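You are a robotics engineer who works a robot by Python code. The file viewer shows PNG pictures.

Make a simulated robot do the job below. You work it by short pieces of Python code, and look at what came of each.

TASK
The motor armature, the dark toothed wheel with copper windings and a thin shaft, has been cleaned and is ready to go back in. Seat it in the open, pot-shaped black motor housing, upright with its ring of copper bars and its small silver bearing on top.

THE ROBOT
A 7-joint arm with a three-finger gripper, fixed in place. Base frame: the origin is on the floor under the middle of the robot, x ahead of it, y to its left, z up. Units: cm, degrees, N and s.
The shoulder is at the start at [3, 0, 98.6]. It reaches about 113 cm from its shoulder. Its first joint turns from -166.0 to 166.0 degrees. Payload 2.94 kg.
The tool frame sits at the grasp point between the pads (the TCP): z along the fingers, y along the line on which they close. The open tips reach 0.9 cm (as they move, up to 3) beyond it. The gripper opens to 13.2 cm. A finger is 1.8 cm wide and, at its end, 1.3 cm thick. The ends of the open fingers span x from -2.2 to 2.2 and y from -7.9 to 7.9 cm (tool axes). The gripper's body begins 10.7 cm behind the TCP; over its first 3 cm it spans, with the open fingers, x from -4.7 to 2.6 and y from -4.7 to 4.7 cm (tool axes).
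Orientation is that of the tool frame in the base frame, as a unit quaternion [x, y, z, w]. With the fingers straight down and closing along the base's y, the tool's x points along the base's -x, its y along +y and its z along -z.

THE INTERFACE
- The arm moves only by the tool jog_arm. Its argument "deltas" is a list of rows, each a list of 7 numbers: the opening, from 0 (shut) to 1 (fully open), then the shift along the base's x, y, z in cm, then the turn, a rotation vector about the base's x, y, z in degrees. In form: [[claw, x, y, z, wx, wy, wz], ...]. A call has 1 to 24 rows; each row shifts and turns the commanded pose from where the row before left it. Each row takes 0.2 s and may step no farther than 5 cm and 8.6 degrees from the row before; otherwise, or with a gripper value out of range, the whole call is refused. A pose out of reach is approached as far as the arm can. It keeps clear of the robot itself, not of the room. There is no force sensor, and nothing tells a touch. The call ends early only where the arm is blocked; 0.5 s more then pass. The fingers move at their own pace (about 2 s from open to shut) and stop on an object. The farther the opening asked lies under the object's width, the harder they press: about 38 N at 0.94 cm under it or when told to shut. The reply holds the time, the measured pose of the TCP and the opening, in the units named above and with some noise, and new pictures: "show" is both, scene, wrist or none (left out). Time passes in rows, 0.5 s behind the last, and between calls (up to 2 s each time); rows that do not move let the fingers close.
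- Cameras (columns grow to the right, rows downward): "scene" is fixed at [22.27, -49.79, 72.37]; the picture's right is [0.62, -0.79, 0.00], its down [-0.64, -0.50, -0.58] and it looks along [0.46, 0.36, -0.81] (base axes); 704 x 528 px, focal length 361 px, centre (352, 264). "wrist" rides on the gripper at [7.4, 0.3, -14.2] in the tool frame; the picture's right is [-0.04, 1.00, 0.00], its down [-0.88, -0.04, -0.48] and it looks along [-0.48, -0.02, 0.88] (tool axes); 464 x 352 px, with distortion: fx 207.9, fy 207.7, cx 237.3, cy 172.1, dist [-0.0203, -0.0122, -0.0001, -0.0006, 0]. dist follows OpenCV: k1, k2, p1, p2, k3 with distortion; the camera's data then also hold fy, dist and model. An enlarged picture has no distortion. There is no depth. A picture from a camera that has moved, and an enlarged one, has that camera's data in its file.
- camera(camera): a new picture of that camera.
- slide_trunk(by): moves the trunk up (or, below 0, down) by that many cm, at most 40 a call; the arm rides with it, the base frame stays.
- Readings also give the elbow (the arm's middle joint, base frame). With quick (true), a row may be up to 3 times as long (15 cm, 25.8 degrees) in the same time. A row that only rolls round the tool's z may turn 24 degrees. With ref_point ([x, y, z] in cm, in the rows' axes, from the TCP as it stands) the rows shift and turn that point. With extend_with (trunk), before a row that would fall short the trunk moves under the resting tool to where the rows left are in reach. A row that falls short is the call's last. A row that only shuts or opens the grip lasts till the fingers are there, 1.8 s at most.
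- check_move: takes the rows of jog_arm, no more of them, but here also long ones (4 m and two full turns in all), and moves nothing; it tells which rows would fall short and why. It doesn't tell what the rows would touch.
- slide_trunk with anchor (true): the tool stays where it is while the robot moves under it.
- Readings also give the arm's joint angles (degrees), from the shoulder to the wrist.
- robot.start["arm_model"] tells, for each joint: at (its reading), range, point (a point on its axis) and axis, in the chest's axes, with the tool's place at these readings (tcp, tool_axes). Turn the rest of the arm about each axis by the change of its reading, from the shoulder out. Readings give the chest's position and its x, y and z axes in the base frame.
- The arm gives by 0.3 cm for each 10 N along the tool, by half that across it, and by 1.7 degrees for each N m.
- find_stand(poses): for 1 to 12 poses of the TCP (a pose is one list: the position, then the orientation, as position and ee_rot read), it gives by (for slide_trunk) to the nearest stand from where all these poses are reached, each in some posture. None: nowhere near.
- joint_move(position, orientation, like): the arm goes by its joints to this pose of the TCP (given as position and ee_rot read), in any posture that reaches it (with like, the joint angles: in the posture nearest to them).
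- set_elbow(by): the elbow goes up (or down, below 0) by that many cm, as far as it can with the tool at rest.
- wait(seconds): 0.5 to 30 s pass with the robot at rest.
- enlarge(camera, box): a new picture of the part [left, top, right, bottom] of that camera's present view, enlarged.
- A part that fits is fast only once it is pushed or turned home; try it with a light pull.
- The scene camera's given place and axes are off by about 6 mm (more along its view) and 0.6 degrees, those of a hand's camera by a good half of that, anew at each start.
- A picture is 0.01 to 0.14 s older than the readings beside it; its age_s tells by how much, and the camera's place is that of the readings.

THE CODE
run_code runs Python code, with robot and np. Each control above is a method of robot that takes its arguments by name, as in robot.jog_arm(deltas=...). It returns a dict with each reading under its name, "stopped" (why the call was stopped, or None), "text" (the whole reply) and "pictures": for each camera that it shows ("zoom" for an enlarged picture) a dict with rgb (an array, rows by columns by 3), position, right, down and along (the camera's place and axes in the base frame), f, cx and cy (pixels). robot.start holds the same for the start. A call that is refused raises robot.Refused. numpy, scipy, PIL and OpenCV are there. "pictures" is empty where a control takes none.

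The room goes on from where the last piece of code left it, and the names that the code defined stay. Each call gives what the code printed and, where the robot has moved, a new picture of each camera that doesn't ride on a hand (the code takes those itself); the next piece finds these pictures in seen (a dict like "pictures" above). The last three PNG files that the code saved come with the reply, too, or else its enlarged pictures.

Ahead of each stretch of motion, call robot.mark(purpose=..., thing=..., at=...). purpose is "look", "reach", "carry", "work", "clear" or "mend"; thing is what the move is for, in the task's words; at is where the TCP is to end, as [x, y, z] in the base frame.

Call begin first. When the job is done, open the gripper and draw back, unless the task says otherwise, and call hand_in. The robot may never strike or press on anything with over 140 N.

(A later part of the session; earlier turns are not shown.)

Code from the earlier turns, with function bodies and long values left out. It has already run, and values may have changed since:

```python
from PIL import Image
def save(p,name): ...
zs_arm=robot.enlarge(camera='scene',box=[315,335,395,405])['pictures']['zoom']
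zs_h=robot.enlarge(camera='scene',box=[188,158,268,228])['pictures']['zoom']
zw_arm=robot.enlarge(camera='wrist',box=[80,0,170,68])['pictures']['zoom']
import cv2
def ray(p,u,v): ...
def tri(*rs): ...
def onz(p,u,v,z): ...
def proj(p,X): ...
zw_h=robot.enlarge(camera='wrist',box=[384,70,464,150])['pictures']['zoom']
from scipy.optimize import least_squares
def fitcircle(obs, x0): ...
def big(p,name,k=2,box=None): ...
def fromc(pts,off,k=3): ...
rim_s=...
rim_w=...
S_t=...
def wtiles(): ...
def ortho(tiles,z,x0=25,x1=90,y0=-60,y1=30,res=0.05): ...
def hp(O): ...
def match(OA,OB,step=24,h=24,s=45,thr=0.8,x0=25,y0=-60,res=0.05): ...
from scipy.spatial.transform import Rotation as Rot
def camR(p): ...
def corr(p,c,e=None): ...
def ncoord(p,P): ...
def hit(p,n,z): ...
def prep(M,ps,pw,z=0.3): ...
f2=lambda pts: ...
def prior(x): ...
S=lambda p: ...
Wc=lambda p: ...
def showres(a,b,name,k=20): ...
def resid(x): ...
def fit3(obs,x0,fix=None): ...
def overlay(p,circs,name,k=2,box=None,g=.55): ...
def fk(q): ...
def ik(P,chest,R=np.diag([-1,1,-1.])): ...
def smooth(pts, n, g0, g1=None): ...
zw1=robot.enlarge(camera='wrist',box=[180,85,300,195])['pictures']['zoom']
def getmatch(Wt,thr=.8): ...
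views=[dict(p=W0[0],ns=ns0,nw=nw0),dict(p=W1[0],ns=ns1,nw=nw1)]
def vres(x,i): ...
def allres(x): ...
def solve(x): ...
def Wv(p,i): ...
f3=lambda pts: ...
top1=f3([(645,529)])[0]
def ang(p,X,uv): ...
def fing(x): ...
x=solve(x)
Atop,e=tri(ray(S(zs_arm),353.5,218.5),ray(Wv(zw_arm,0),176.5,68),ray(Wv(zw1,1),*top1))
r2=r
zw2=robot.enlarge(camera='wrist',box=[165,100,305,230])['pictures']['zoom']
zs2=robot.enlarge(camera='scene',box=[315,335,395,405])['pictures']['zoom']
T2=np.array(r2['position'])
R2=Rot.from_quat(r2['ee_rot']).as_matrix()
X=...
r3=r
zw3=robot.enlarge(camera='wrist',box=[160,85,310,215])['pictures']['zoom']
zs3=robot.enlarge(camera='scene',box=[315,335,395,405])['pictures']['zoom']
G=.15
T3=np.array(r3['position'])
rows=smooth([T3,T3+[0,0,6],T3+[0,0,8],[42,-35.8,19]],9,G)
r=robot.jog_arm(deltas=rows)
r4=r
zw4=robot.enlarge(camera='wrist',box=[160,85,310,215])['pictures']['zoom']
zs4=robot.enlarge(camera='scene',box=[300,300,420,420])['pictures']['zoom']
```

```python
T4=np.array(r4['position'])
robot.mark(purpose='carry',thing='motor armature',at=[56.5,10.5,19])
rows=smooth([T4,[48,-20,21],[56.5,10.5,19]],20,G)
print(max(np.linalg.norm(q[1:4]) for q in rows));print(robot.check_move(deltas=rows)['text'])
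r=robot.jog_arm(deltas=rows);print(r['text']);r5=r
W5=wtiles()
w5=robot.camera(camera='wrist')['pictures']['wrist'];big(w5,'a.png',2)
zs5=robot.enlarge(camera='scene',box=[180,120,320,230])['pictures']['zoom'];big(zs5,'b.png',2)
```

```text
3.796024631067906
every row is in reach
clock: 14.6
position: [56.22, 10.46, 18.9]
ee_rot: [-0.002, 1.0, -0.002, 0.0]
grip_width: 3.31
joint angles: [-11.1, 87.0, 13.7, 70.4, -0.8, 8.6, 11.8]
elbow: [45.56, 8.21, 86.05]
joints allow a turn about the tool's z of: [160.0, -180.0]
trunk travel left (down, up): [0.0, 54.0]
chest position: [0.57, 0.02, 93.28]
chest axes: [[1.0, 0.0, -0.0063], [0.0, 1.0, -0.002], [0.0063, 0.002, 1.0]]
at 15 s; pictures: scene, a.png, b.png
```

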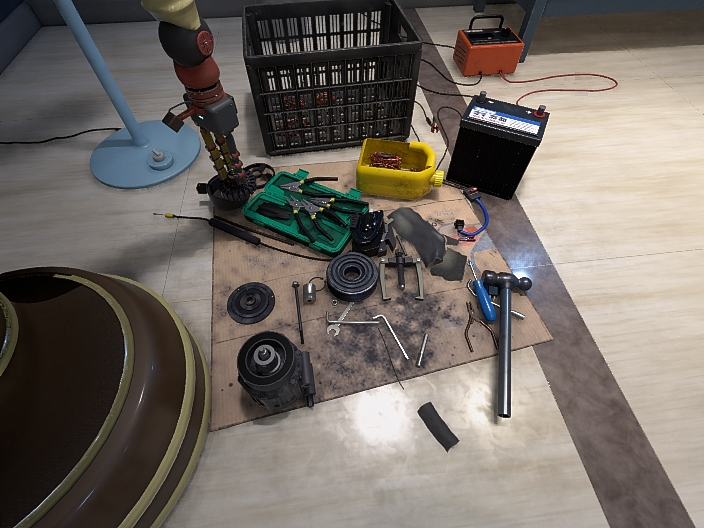

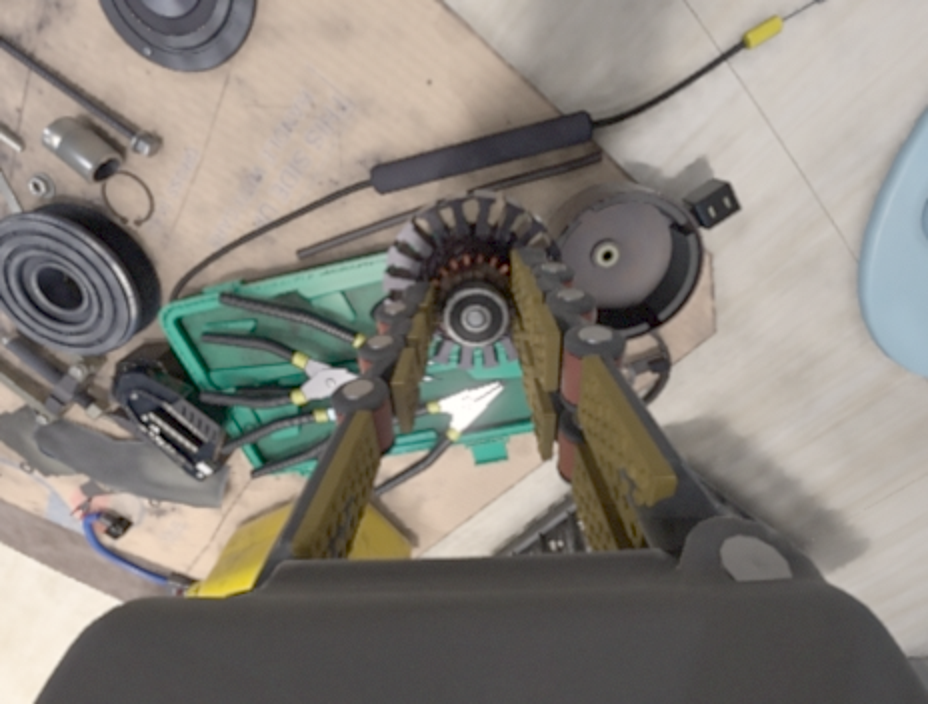

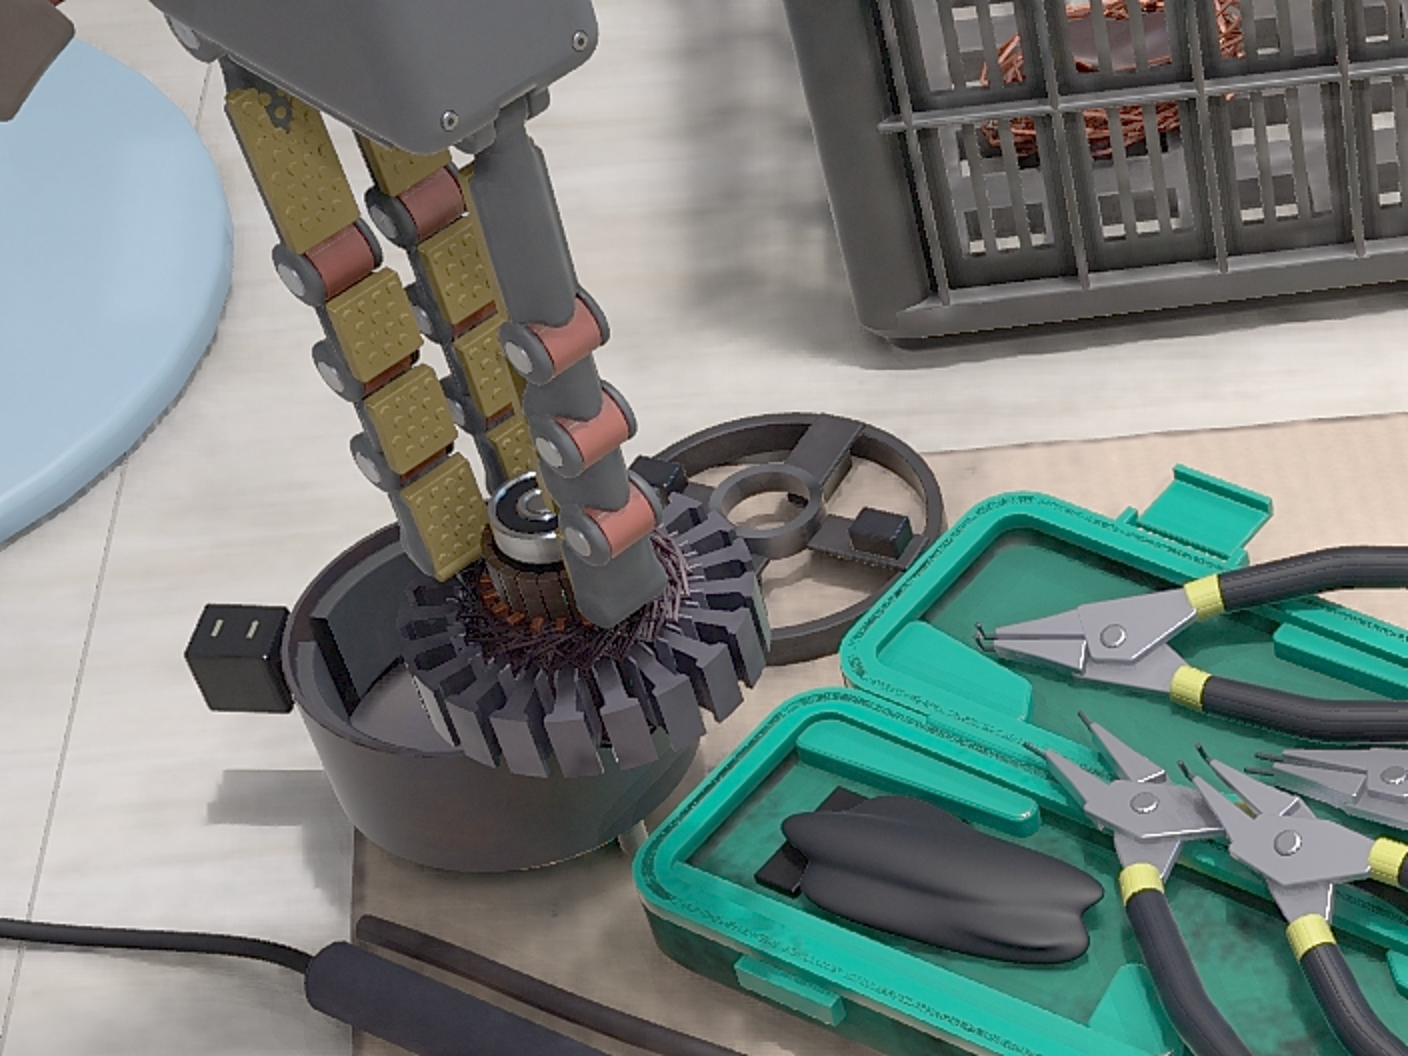

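```python
zw5=robot.enlarge(camera='wrist',box=[260,85,365,175])['pictures']['zoom'];big(zw5,'a.png',3)
zw5a=robot.enlarge(camera='wrist',box=[185,92,290,190])['pictures']['zoom'];big(zw5a,'b.png',3)
zs5a=robot.enlarge(camera='scene',box=[200,158,272,212])['pictures']['zoom'];big(zs5a,'c.png',2)
Os_c=ortho([S(p) for p in S_t],0.47)
ns5,nw5,M5=getmatch(W5);print(len(M5),np.median(M5[:,2:4]-M5[:,:2],0))
views.append(dict(p=W5[0],ns=ns5,nw=nw5))
x=solve(x);cs,cw=x[:6],x[6:12]
```

```text
139 [0.02670391 0.20915546]
[ 0.79  0.23 -0.37 -0.37 -0.21 -0.16 -0.01  0.17  0.17 -0.18 -0.08  0.24
  0.36]
[[-0.    0.03  0.04  0.02 -0.03 -0.07]
 [-0.    0.01 -0.01  0.03  0.    0.02]
 [ 0.   -0.02 -0.03 -0.03  0.01  0.03]]
[(246, np.float64(0.24)), (184, np.float64(0.27)), (110, np.float64(0.35))]
sd [0.09 0.07 0.15 0.03 0.06 0.07 0.03 0.03 0.11 0.06 0.07 0.09 0.11]
at 15 s; pictures: a.png, b.png, c.png
```

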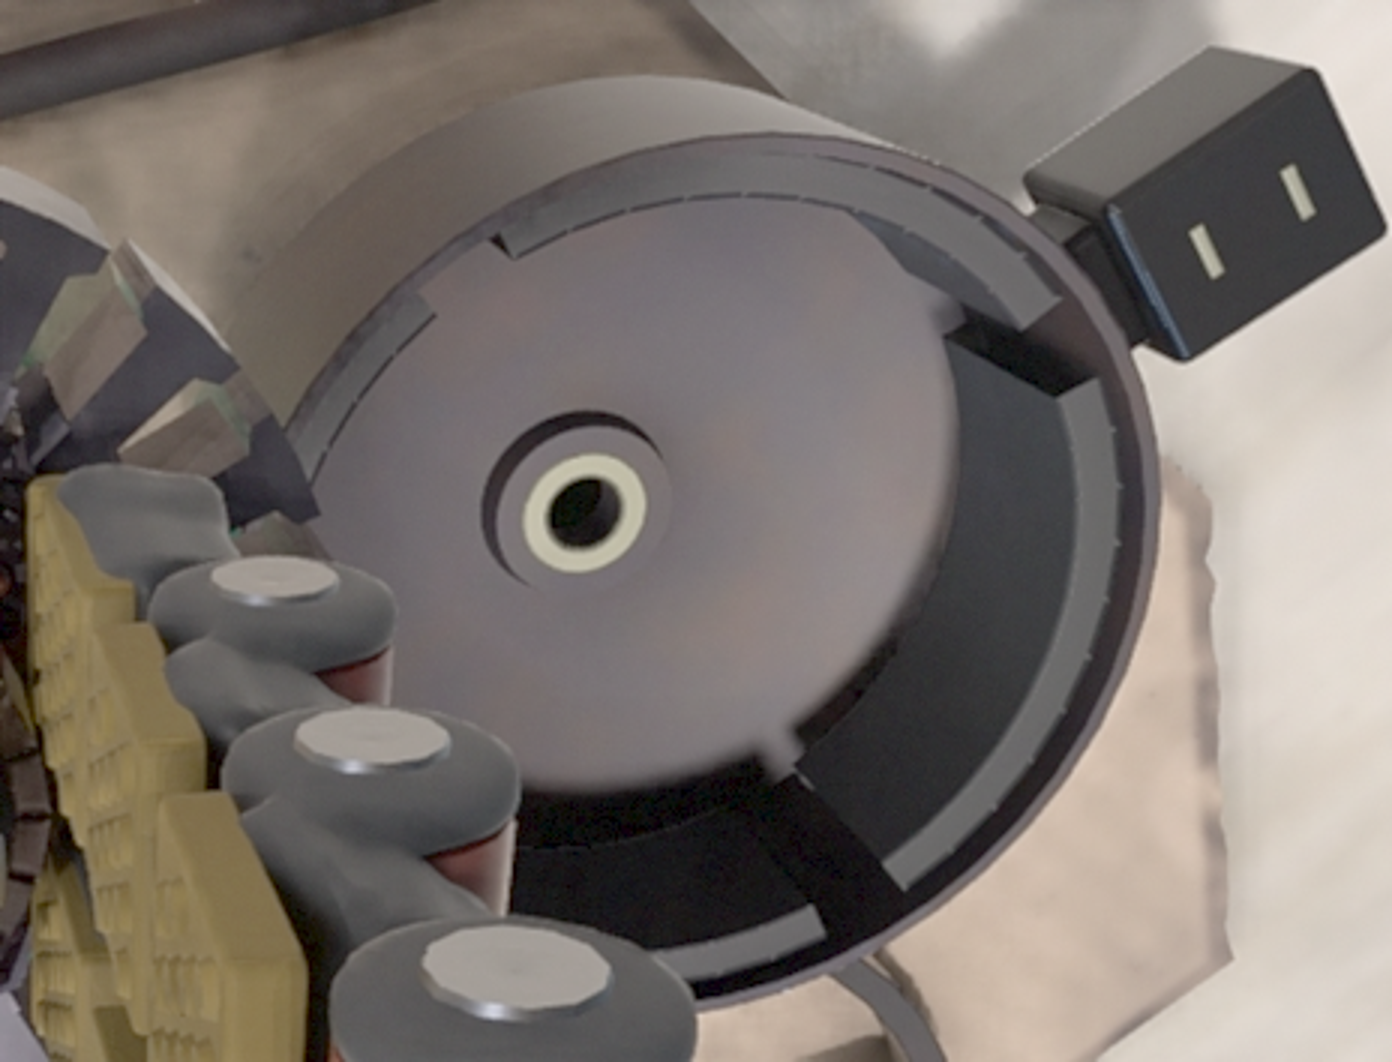

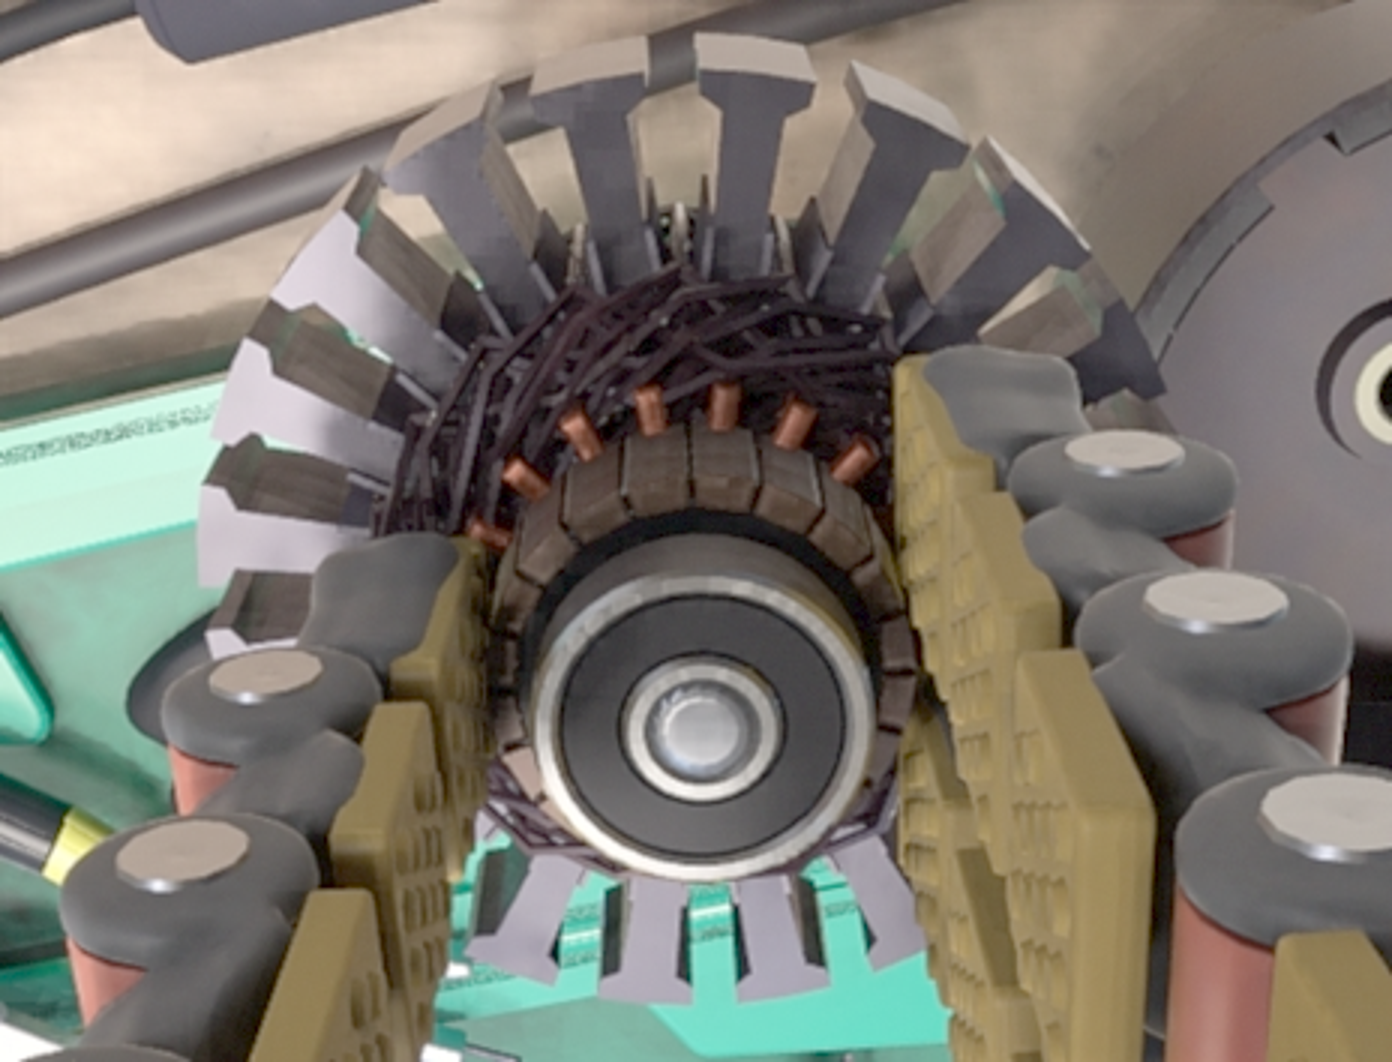

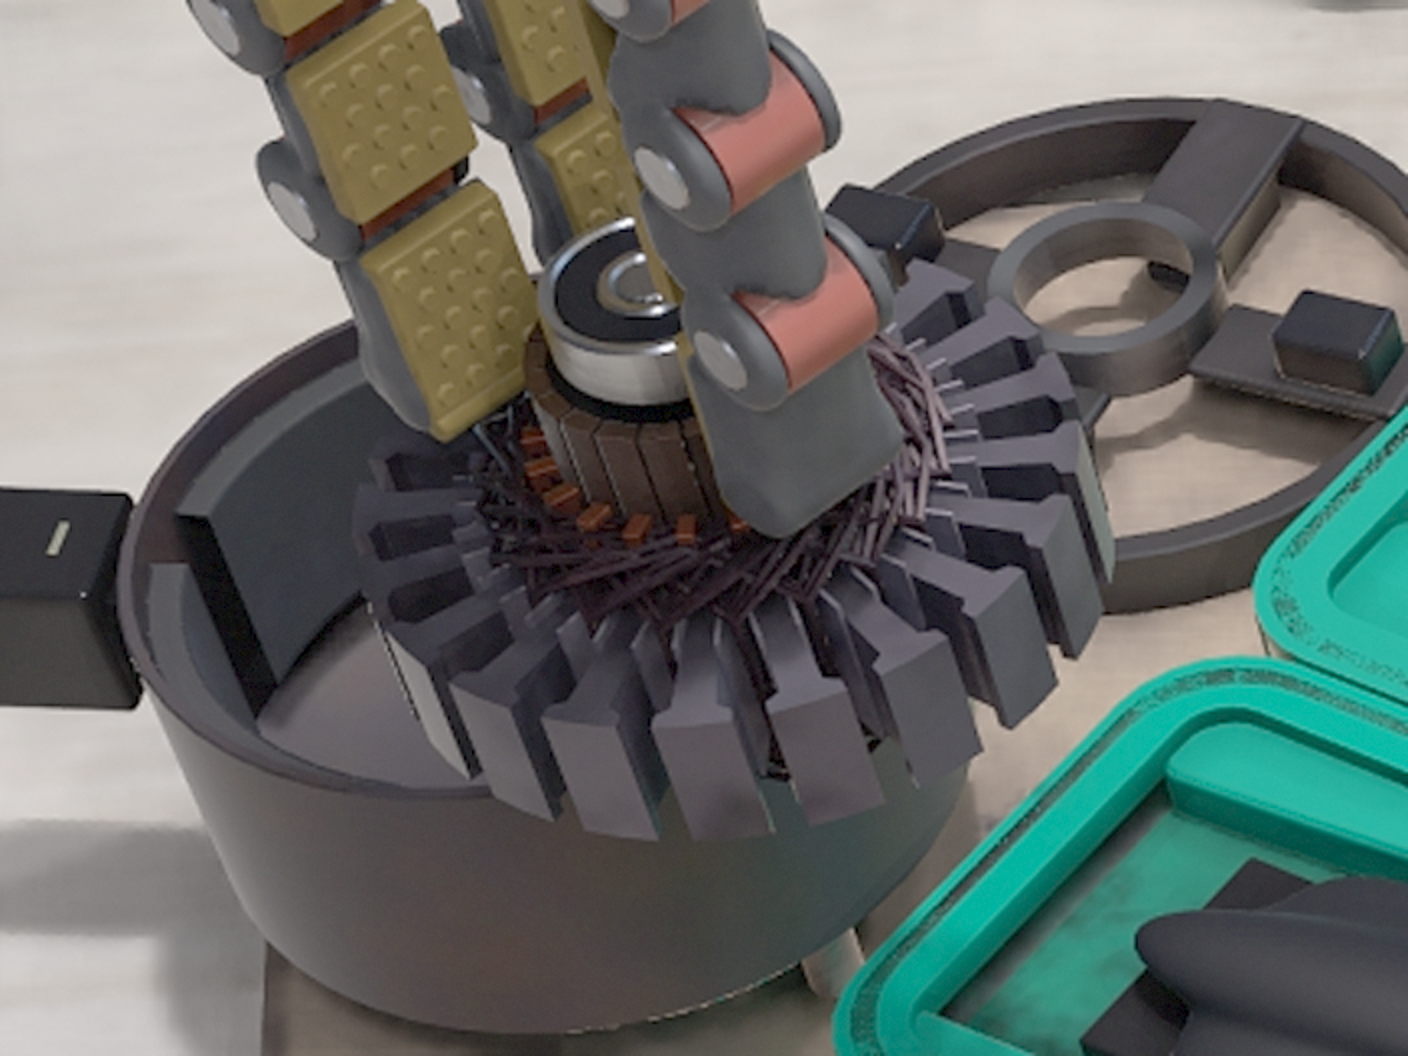

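```python
T5=np.array(r5['position']);R5=Rot.from_quat(r5['ee_rot']).as_matrix()
def brass(p,c,rad):
    a=p['rgb'].astype(float);g=a.mean(2);Y,X=np.mgrid[:g.shape[0],:g.shape[1]]
    from scipy.ndimage import map_coordinates
    o=[];i=[]
    for t in np.linspace(0,2*np.pi,48,endpoint=False):
        s=np.arange(0,rad,.1);v=map_coordinates(g,[c[1]+s*np.sin(t),c[0]+s*np.cos(t)],order=1)
        d=np.gradient(cv2.GaussianBlur(v[None],(0,0),5)[0]);k1=d.argmax();k2=d.argmin()
        if k2>k1: i.append((c[0]+s[k1]*np.cos(t),c[1]+s[k1]*np.sin(t)));o.append((c[0]+s[k2]*np.cos(t),c[1]+s[k2]*np.sin(t)))
    return o,i
o5,i5=brass(zw5,f3([(585,513)])[0],26);o0,i0=brass(zw_h,(286.5,191.5),26)
obs_o=[(Wv(zw5,2),o5),(Wv(zw_h,0),o0)];obs_i=[(Wv(zw5,2),i5),(Wv(zw_h,0),i0)]
for ob in (obs_o,obs_i):
    f=fitcircle(ob,[58.5,20.1,2.8,.6]);print('bush',f[0].round(3),np.std(f[1]))
print('bush3',tri(ray(S(zs_h),370,287),ray(Wv(zw_h,0),286.5,191.5),ray(Wv(zw5,2),*f3([(585,513)])[0])))
rim5=f3([(290,425),(345,340),(440,252),(560,180),(680,140),(790,132),(900,150),(1020,210),(1110,310),(1152,420),(1160,520),(1140,640),(1090,750),(1010,850),(900,932),(780,990),(700,1008)])
f=fitcircle([(S(zs_h),rim_s),(Wv(zw_h,0),rim_w),(Wv(zw5,2),rim5)],[56,16,10,5]);print('rim',f[0].round(3),f[1][-17:])
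mag5=f3([(315,478),(365,395),(436,317),(515,258),(630,212),(745,196),(850,208),(950,255),(1020,328),(1058,398),(1078,500),(1060,620),(1000,745),(883,863),(810,906),(720,938),(660,948)])
mags=fromc([(362,388),(450,295),(560,230),(680,187),(783,175),(860,180),(960,205),(1050,262),(1105,345),(1113,415),(338,442),(335,510)],(100,70))
f=fitcircle([(S(zs_h),mags),(Wv(zw5,2),mag5)],[58,20,6,4.5]);print('mag',f[0].round(3),f[1])
# armature in hand
tw5=f3([(530,97),(646,73),(698,68),(815,85),(868,99),(970,152),(1005,187),(1092,256),(1112,293),(1167,390),(383,178),(484,120),(342,208),(270,297),(245,338),(210,437),(203,484),(198,584),(468,950),(556,982),(598,994),(692,1002),(738,1002),(830,987),(873,971)])
ts5=f2([(910,259),(970,281),(995,297),(1040,332),(1055,352),(1076,398),(1080,424),(1077,474),(1066,498),(1043,546),(1022,567),(980,611),(947,632),(885,676),(847,686),(775,711),(734,717),(655,726),(617,726),(543,715),(508,705),(450,683),(426,667),(385,623),(358,485),(354,535)])
f=fit3([(Wv(zw5a,2),tw5),(S(zs5a),ts5)],[56.2,10.5,14.8,4.26,0,0]);print('teeth',f)
top5=tri(ray(Wv(zw5a,2),*f3([(703,729)])[0]),ray(S(zs5a),*f2([(642,281)])[0]));print('top',top5)
print('tool',((f[0][:3]-T5)@R5).round(3),((top5[0]-T5)@R5).round(3),T5,R5[:,2])
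```

```text
bush [58.479 20.115  2.883  0.769] 0.014825006440882993
bush [58.472 20.105  2.898  0.474] 0.014895104877292929
bush3 (array([58.48523573, 20.13260158,  2.84748381]), [np.float64(0.020120087854285585), np.float64(0.015819051694400964), np.float64(0.006485813208823622)])
rim [58.496 20.192  6.823  5.174] [ 0.    0.03 -0.   -0.    0.02  0.01 -0.   -0.01 -0.02 -0.03 -0.03  0.
  0.02  0.01 -0.05 -0.03 -0.06]
mag [58.507 20.218  6.268  4.486] [ 0.03 -0.03 -0.04  0.03  0.03 -0.01 -0.03 -0.06 -0.03  0.02  0.03 -0.01
  0.03  0.01  0.    0.02 -0.02 -0.02 -0.    0.   -0.02 -0.01  0.   -0.01
  0.02  0.03  0.03  0.02  0.  ]
teeth (array([ 5.6258e+01,  1.0391e+01,  1.4757e+01,  4.2700e+00,  1.0000e-02,
       -0.0000e+00]), np.float64(0.042))
top (array([56.2279099 , 10.47111854, 17.70112738]), [np.float64(0.016436159632077608), np.float64(0.016436159632083634)])
tool [-0.038 -0.053  4.143] [-0.008  0.016  1.199] [56.22 10.46 18.9 ] [ 7.999936e-06 -3.999968e-03 -9.999920e-01]
at 15 s; pictures: none, as the robot has not moved
```

```python
from scipy.ndimage import map_coordinates
def lum(p): return np.log(p['rgb'].astype(float).mean(2)+12)
def basis(n):
    n=np.array(n,float);n/=np.linalg.norm(n);e1=np.cross([0,1,0],n);e1/=np.linalg.norm(e1);return e1,np.cross(n,e1),n
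def edges(p,C,n,r,ts,w=.12,sign=0,thr=0.0):
    g=cv2.GaussianBlur(lum(p),(0,0),.7);e1,e2,n=basis(n);out=[];s=np.linspace(-w,w,49)
    for t in np.radians(ts):
        d=np.cos(t)*e1+np.sin(t)*e2;uv=proj(p,np.array(C)+np.outer(r+s,d))
        if uv.min()<1 or uv[:,0].max()>g.shape[1]-2 or uv[:,1].max()>g.shape[0]-2: continue
        v=np.exp(map_coordinates(g,[uv[:,1],uv[:,0]],order=3));dv=np.gradient(v);dv=np.abs(dv) if sign==0 else dv*sign
        k=dv.argmax()
        if 1<k<47 and dv[k]/v.mean()>thr: out.append(tuple(uv[k]))
    return out
def showpts(p,ptsl,name,k=3):
    a=cv2.resize(((p['rgb']/255.)**.55*255).astype(np.uint8),None,fx=k,fy=k,interpolation=cv2.INTER_CUBIC)
    for pts in ptsl:
        for u,v in pts: cv2.circle(a,(int(round((u+.5)*k-.5)),int(round((v+.5)*k-.5))),2,(255,0,0),-1)
    Image.fromarray(a).save(name)
def rres(p,pts,C,n,r):
    n=np.array(n)/np.linalg.norm(n);out=[]
    for u,v in pts:
        o,d=ray(p,u,v);t=((C-o)@n)/(d@n);out.append(np.linalg.norm(o+t*d-C)-r)
    return np.array(out)
def armedges(p,top,n,skip=None):
    n=np.array(n)/np.linalg.norm(n)
    a=edges(p,top,n,1.11,np.arange(0,360,6),.1,+1,.02)     # seal -> outer race
    b=edges(p,top,n,.57,np.arange(0,360,10),.09,-1,.02)    # inner race -> seal
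    c=edges(p,top-2.99*n,n,4.265,np.arange(0,360,1.),.12,0,.012)
    return a,b,c
pA=Wv(zw1,1);tA=tri(ray(S(zs_arm),353.5,218.5),ray(Wv(zw_arm,0),176.5,68),ray(Wv(zw1,1),*top1))[0];print(tA)
EA=armedges(pA,tA,[0,0,1]);showpts(pA,EA,'a.png')
pB=Wv(zw5a,2);EB=armedges(pB,top5[0],[0,.017,1]);showpts(pB,EB,'b.png')
tipg=top5[0]-8.17*np.array([0,.017,1])
overlay(S(zs5a),[list(tipg)+[.4],list(top5[0]-2.99*np.array([0,.017,1]))+[4.265,0,.017],list(top5[0]-4.5*np.array([0,.017,1]))+[4.265,0,.017],list(top5[0])+[1.27,0,.017]],'c.png',2)
```

```text
[ 40.87260495 -36.75265987   8.52262545]
at 15 s; pictures: a.png, b.png, c.png
```

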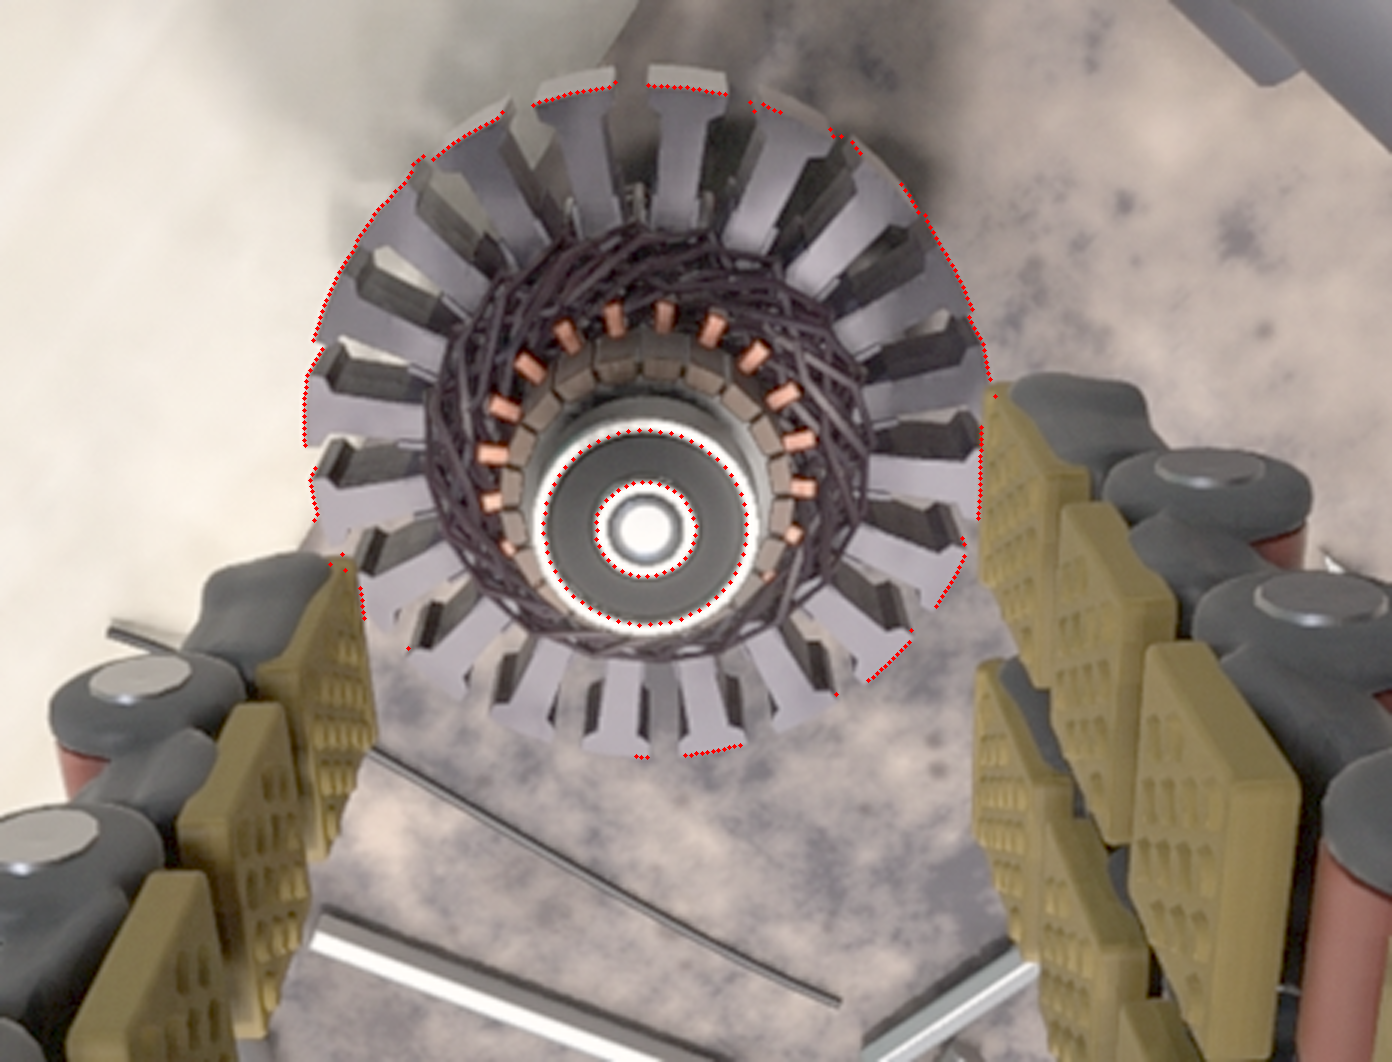

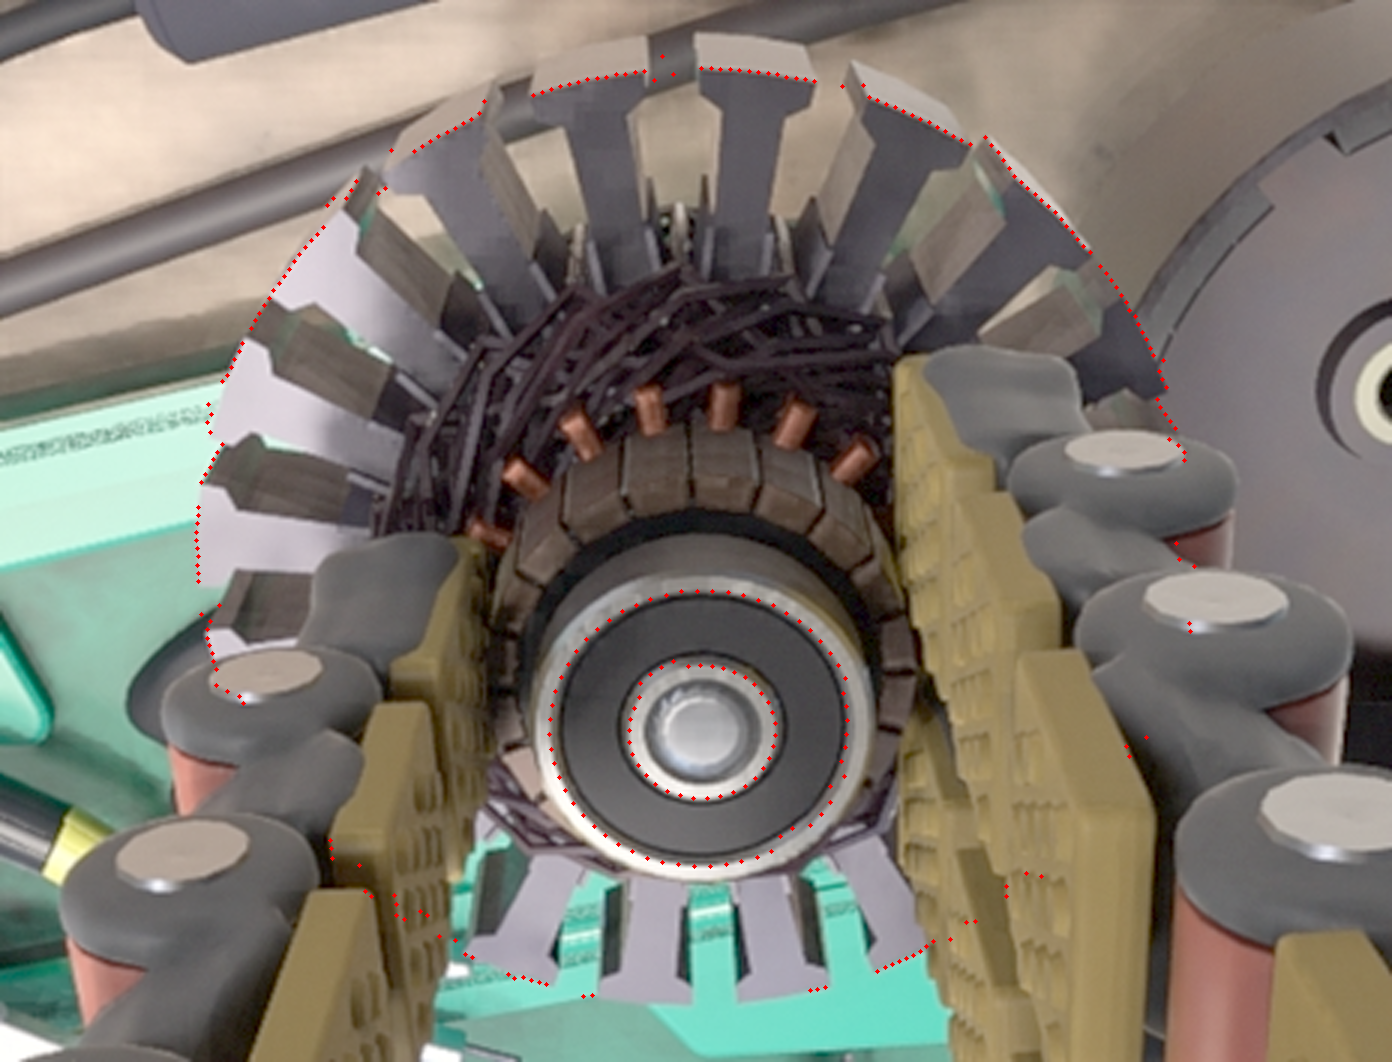

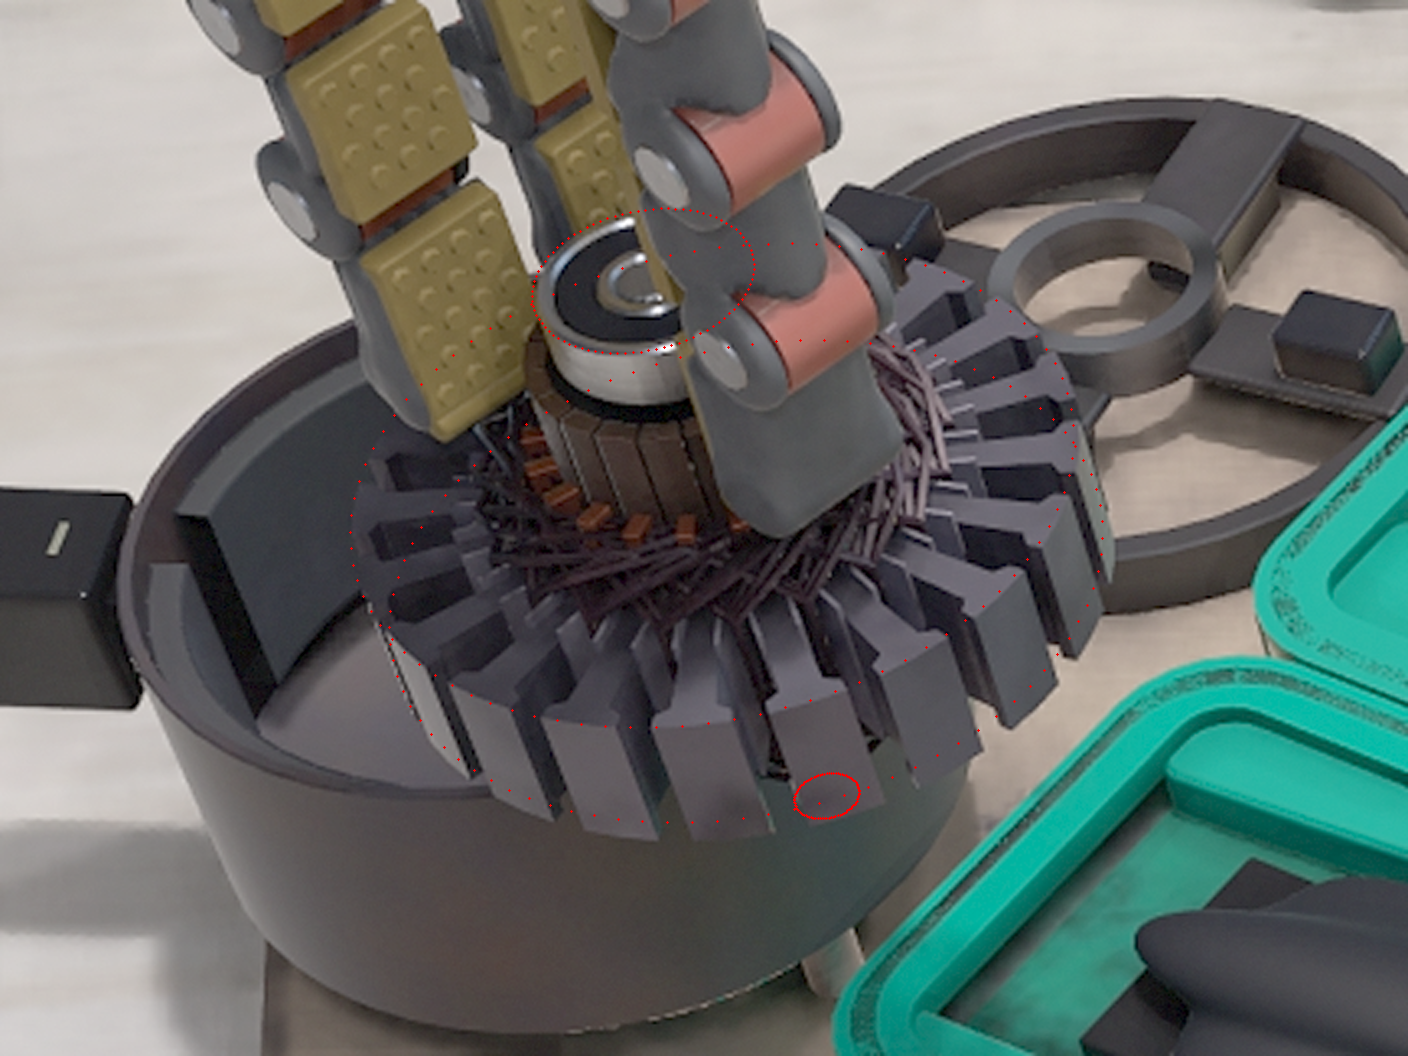

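```python
pA2=Wc(zw2);t2=onz(pA2,*f3([(722,484)])[0],tA[2]);EA2=armedges(pA2,t2,[0,0,1])
pS=S(zs_arm);ES=armedges(pS,tA,[0,0,1])
pS5=S(zs5a)
def mres(p,E,top,n,g):
    n=np.array(n)/np.linalg.norm(n)
    return np.r_[rres(p,E[0],top,n,g[0]),rres(p,E[1],top,n,g[1]),rres(p,E[2],top-g[3]*n,n,g[2])]/.012
ES5=[[],[],edges(pS5,top5[0]-2.97*np.array([0,.017,1]),[0,.017,1],4.265,np.arange(0,360,1.),.1,0,.006)]
def F(v):
    g=v[:4]
    return np.r_[mres(pA,EA,v[4:7],[0,0,1],g),mres(pA2,EA2,v[7:10],[0,0,1],g),mres(pS,ES,v[10:13],[0,0,1],g),
                 mres(pB,EB,v[13:16],[v[16],v[17],1],g),mres(pS5,ES5,v[13:16]+v[18:21],[v[16],v[17],1],g)*.5,
                 (v[4:7]-tA)/.03,(v[7:10]-tA)/.08,(v[10:13]-tA)/.03,v[18:21]/.04]
v0=np.r_[1.11,.57,4.265,2.99,tA,t2,tA,top5[0],0,.017,0,0,0]
s=least_squares(F,v0,loss='cauchy');v=s.x;print(v.round(3))
geo=v[:4];nB=np.array([v[16],v[17],1]);nB/=np.linalg.norm(nB);topB=v[13:16]
L=tA[2]-x[12]
tipB=topB-L*nB
print('top tool',((topB-T5)@R5).round(3),'tip tool',((tipB-T5)@R5).round(3),'n',nB, 'tip world',tipB)
# same for the picture just after the grasp: tip should be on its old spot
T3=np.array(r3['position']);R3=Rot.from_quat(r3['ee_rot']).as_matrix()
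p3=Wc(zw3);t3=T3+R3@((topB-T5)@R5);E3=armedges(p3,t3,[0,.015,1])
s3=least_squares(lambda u:mres(p3,E3,u[:3],[u[3],u[4],1],geo),np.r_[t3,0,.015],loss='cauchy');u=s3.x;print(u.round(3),u[:3]-L*np.array([u[3],u[4],1]))
```

```text
[ 1.1420e+00  5.5200e-01  4.2930e+00  3.0050e+00  4.0891e+01 -3.6743e+01
  8.5130e+00  4.0910e+01 -3.6688e+01  8.4840e+00  4.0883e+01 -3.6760e+01
  8.5160e+00  5.6271e+01  1.0458e+01  1.7712e+01  2.0000e-03  1.8000e-02
 -1.7000e-02 -2.6000e-02  2.4000e-02]
top tool [-0.051  0.002  1.188] tip tool [-0.035 -0.114  9.353] n [0.00195021 0.01831971 0.99983028] tip world [56.25535164 10.30824232  9.54780736]
[ 4.0951e+01 -3.6517e+01  8.4650e+00 -0.0000e+00  1.9000e-02] [ 40.95182892 -36.66889171   0.29892527]
at 15 s; pictures: none, as the robot has not moved
```

```python
np.set_printoptions(suppress=True,precision=3)
hp5=Wv(zw5,2);hp0=Wv(zw_h,0);hps=S(zs_h)
def hedges(p,b,n,w=.12):
    n=np.array(n)/np.linalg.norm(n)
    return (edges(p,b,n,.77,np.arange(0,360,8),.12,-1,.01),edges(p,b,n,.47,np.arange(0,360,8),.12,1,.01),
            edges(p,b+3.92*n,n,5.18,np.arange(0,360,2),w,0,.008),edges(p,b+3.38*n,n,4.48,np.arange(0,360,2),w,0,.008))
b0=np.array([58.48,20.12,2.88])
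HE=[hedges(p,b0,[.005,.018,1]) for p in (hp5,hp0,hps)]
def hres(p,E,b,n,g):
    n=np.array(n)/np.linalg.norm(n)
    return np.r_[rres(p,E[0],b,n,g[0]),rres(p,E[1],b,n,g[1]),rres(p,E[2],b+g[2]*n,n,g[3]),rres(p,E[3],b+g[4]*n,n,g[5])]/.015
def FH(v,free=True):
    n=[v[3],v[4],1] if free else [0,0,1]
    return np.r_[hres(hp5,HE[0],v[:3],n,v[5:11]),hres(hp0,HE[1],v[:3]+v[11:14],n,v[5:11])*.5,hres(hps,HE[2],v[:3]+v[14:17],n,v[5:11])*.5,v[11:17]/.04,v[3:5]/.05]
for free in (True,False):
    s=least_squares(FH,np.r_[b0,0,.01,.77,.47,3.92,5.18,3.38,4.48,np.zeros(6)],loss='cauchy',args=(free,));print(s.x,s.cost)
    if not free: vh0=s.x
    else: vh=s.x
showpts(hp5,HE[0],'a.png');showpts(hps,HE[2],'b.png',2)
```

```text
[58.493 20.139  2.807  0.002  0.002  0.758  0.486  4.021  5.197  3.555
  4.501 -0.001  0.025  0.033 -0.009  0.001  0.018] 274.91759045601617
[58.497 20.145  2.793 -0.     0.     0.758  0.486  4.039  5.19   3.566
  4.499  0.001  0.025  0.04  -0.006  0.001  0.022] 279.06516026971553
at 15 s; pictures: a.png, b.png
```

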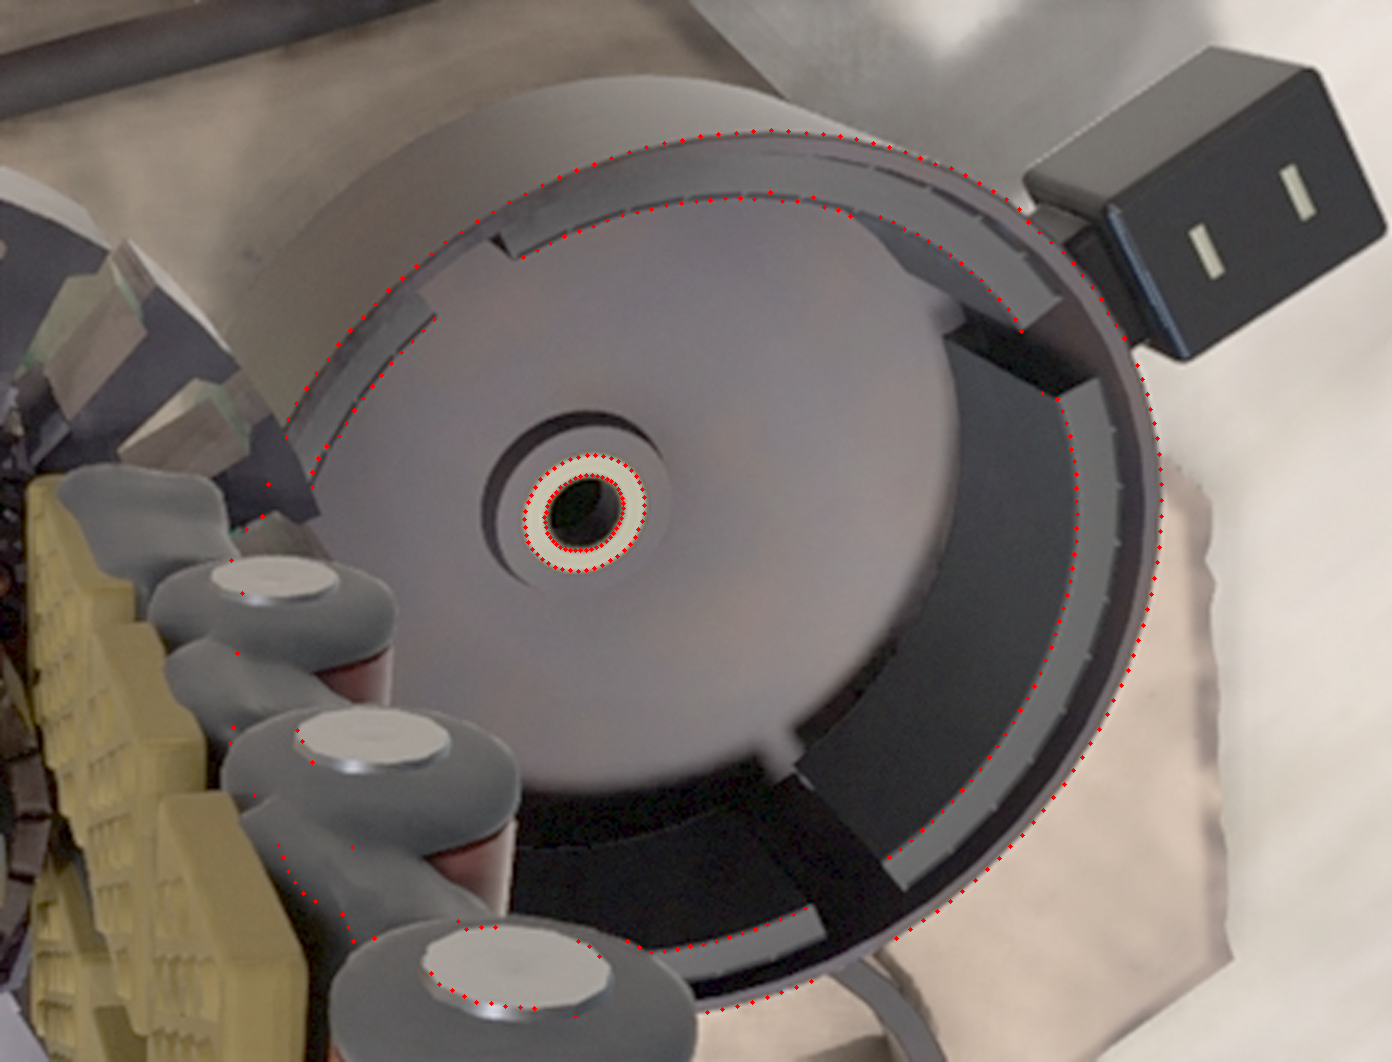

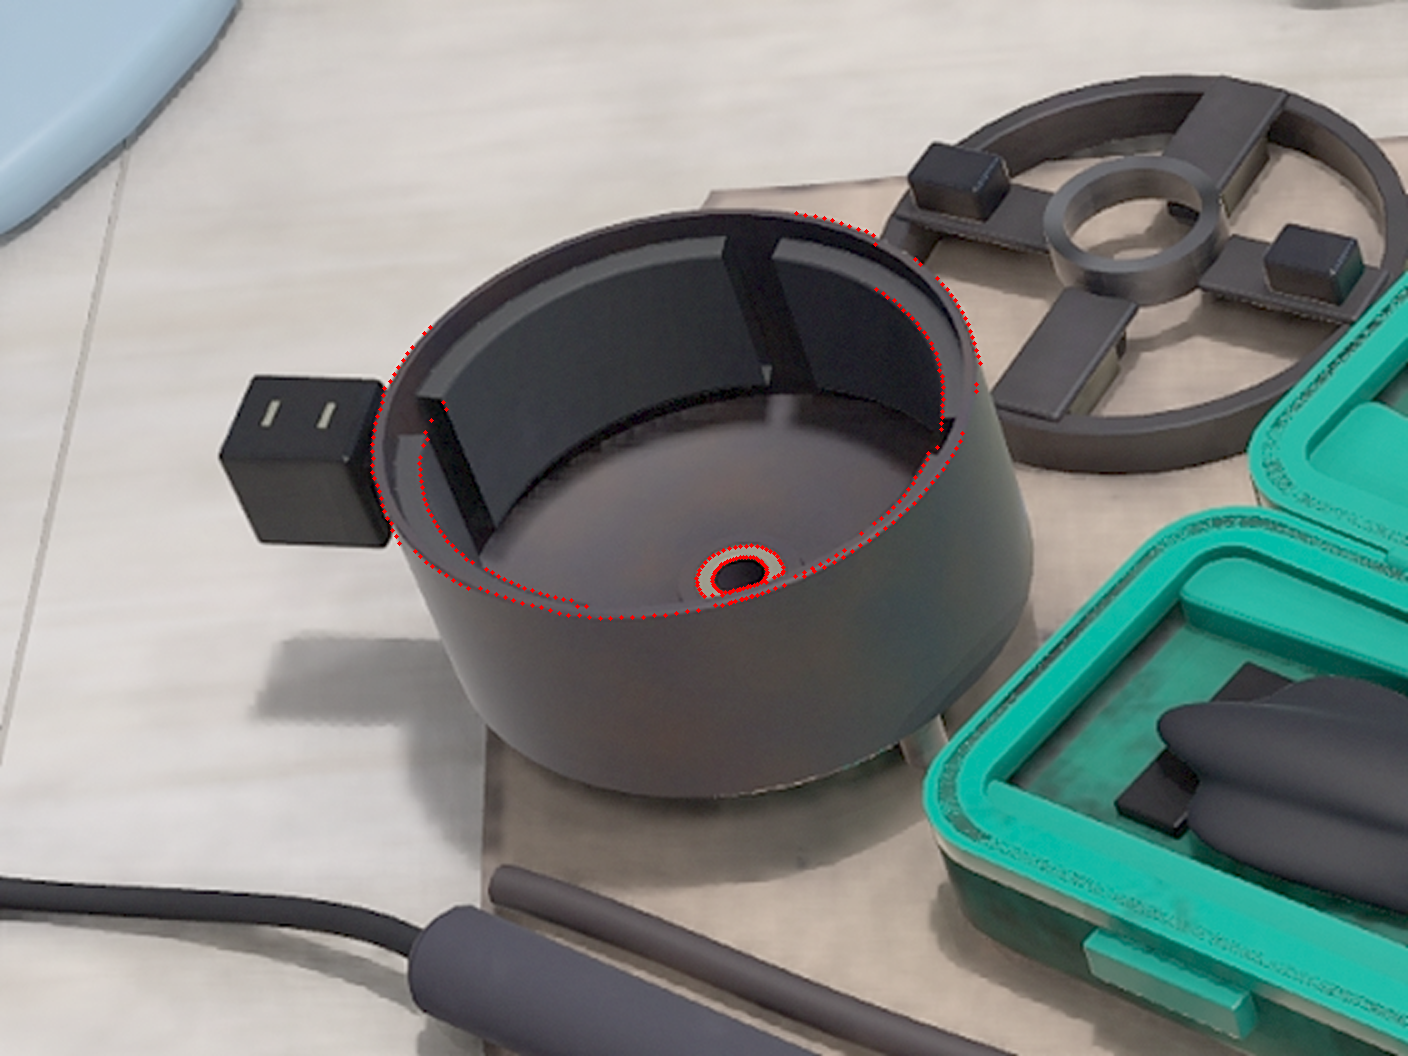

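```python
bush=vh0[:3].copy();hg=vh0[5:11].copy()
tip_tool=(tipB-T5)@R5;top_tool=(topB-T5)@R5
goal=np.array([bush[0],bush[1],3.9])
rows=smooth([tipB,[58.4,19.8,9.9],[bush[0],bush[1],9],goal],12,G)
for i in range(7): rows[i][4]=1.05/7;rows[i][5]=-0.11/7
print(tipB+np.cumsum(np.array(rows)[:,1:4],0))
robot.mark(purpose='carry',thing='motor armature',at=[58.5,20.1,13.25])
r=robot.jog_arm(deltas=rows,ref_point=(tipB-T5).tolist());print(r['text']);r6=r
W6=wtiles()
zw6=robot.enlarge(camera='wrist',box=[175,80,300,195])['pictures']['zoom'];big(zw6,'a.png',3)
zs6=robot.enlarge(camera='scene',box=[188,155,268,215])['pictures']['zoom'];big(zs6,'b.png',2)
```

```text
[[56.308 10.543  9.556]
 [56.464 11.23   9.579]
 [56.711 12.325  9.605]
 [57.034 13.751  9.614]
 [57.411 15.411  9.563]
 [57.813 17.18   9.354]
 [58.193 18.842  8.731]
 [58.421 19.826  7.4  ]
 [58.483 20.088  5.967]
 [58.495 20.138  4.846]
 [58.496 20.145  4.141]
 [58.497 20.145  3.9  ]]
clock: 17.4
position: [58.59, 19.98, 13.28]
ee_rot: [-0.001, 1.0, 0.009, -0.001]
grip_width: 3.31
joint angles: [-19.4, 99.9, 8.4, 53.8, 3.5, 17.2, 15.8]
elbow: [42.62, 13.94, 78.51]
joints allow a turn about the tool's z of: [150.0, -180.0]
trunk travel left (down, up): [0.0, 54.0]
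chest position: [0.56, 0.31, 93.17]
chest axes: [[1.0, 0.0, -0.0063], [0.0, 1.0, -0.003], [0.0063, 0.003, 1.0]]
at 17 s; pictures: scene, a.png, b.png
```

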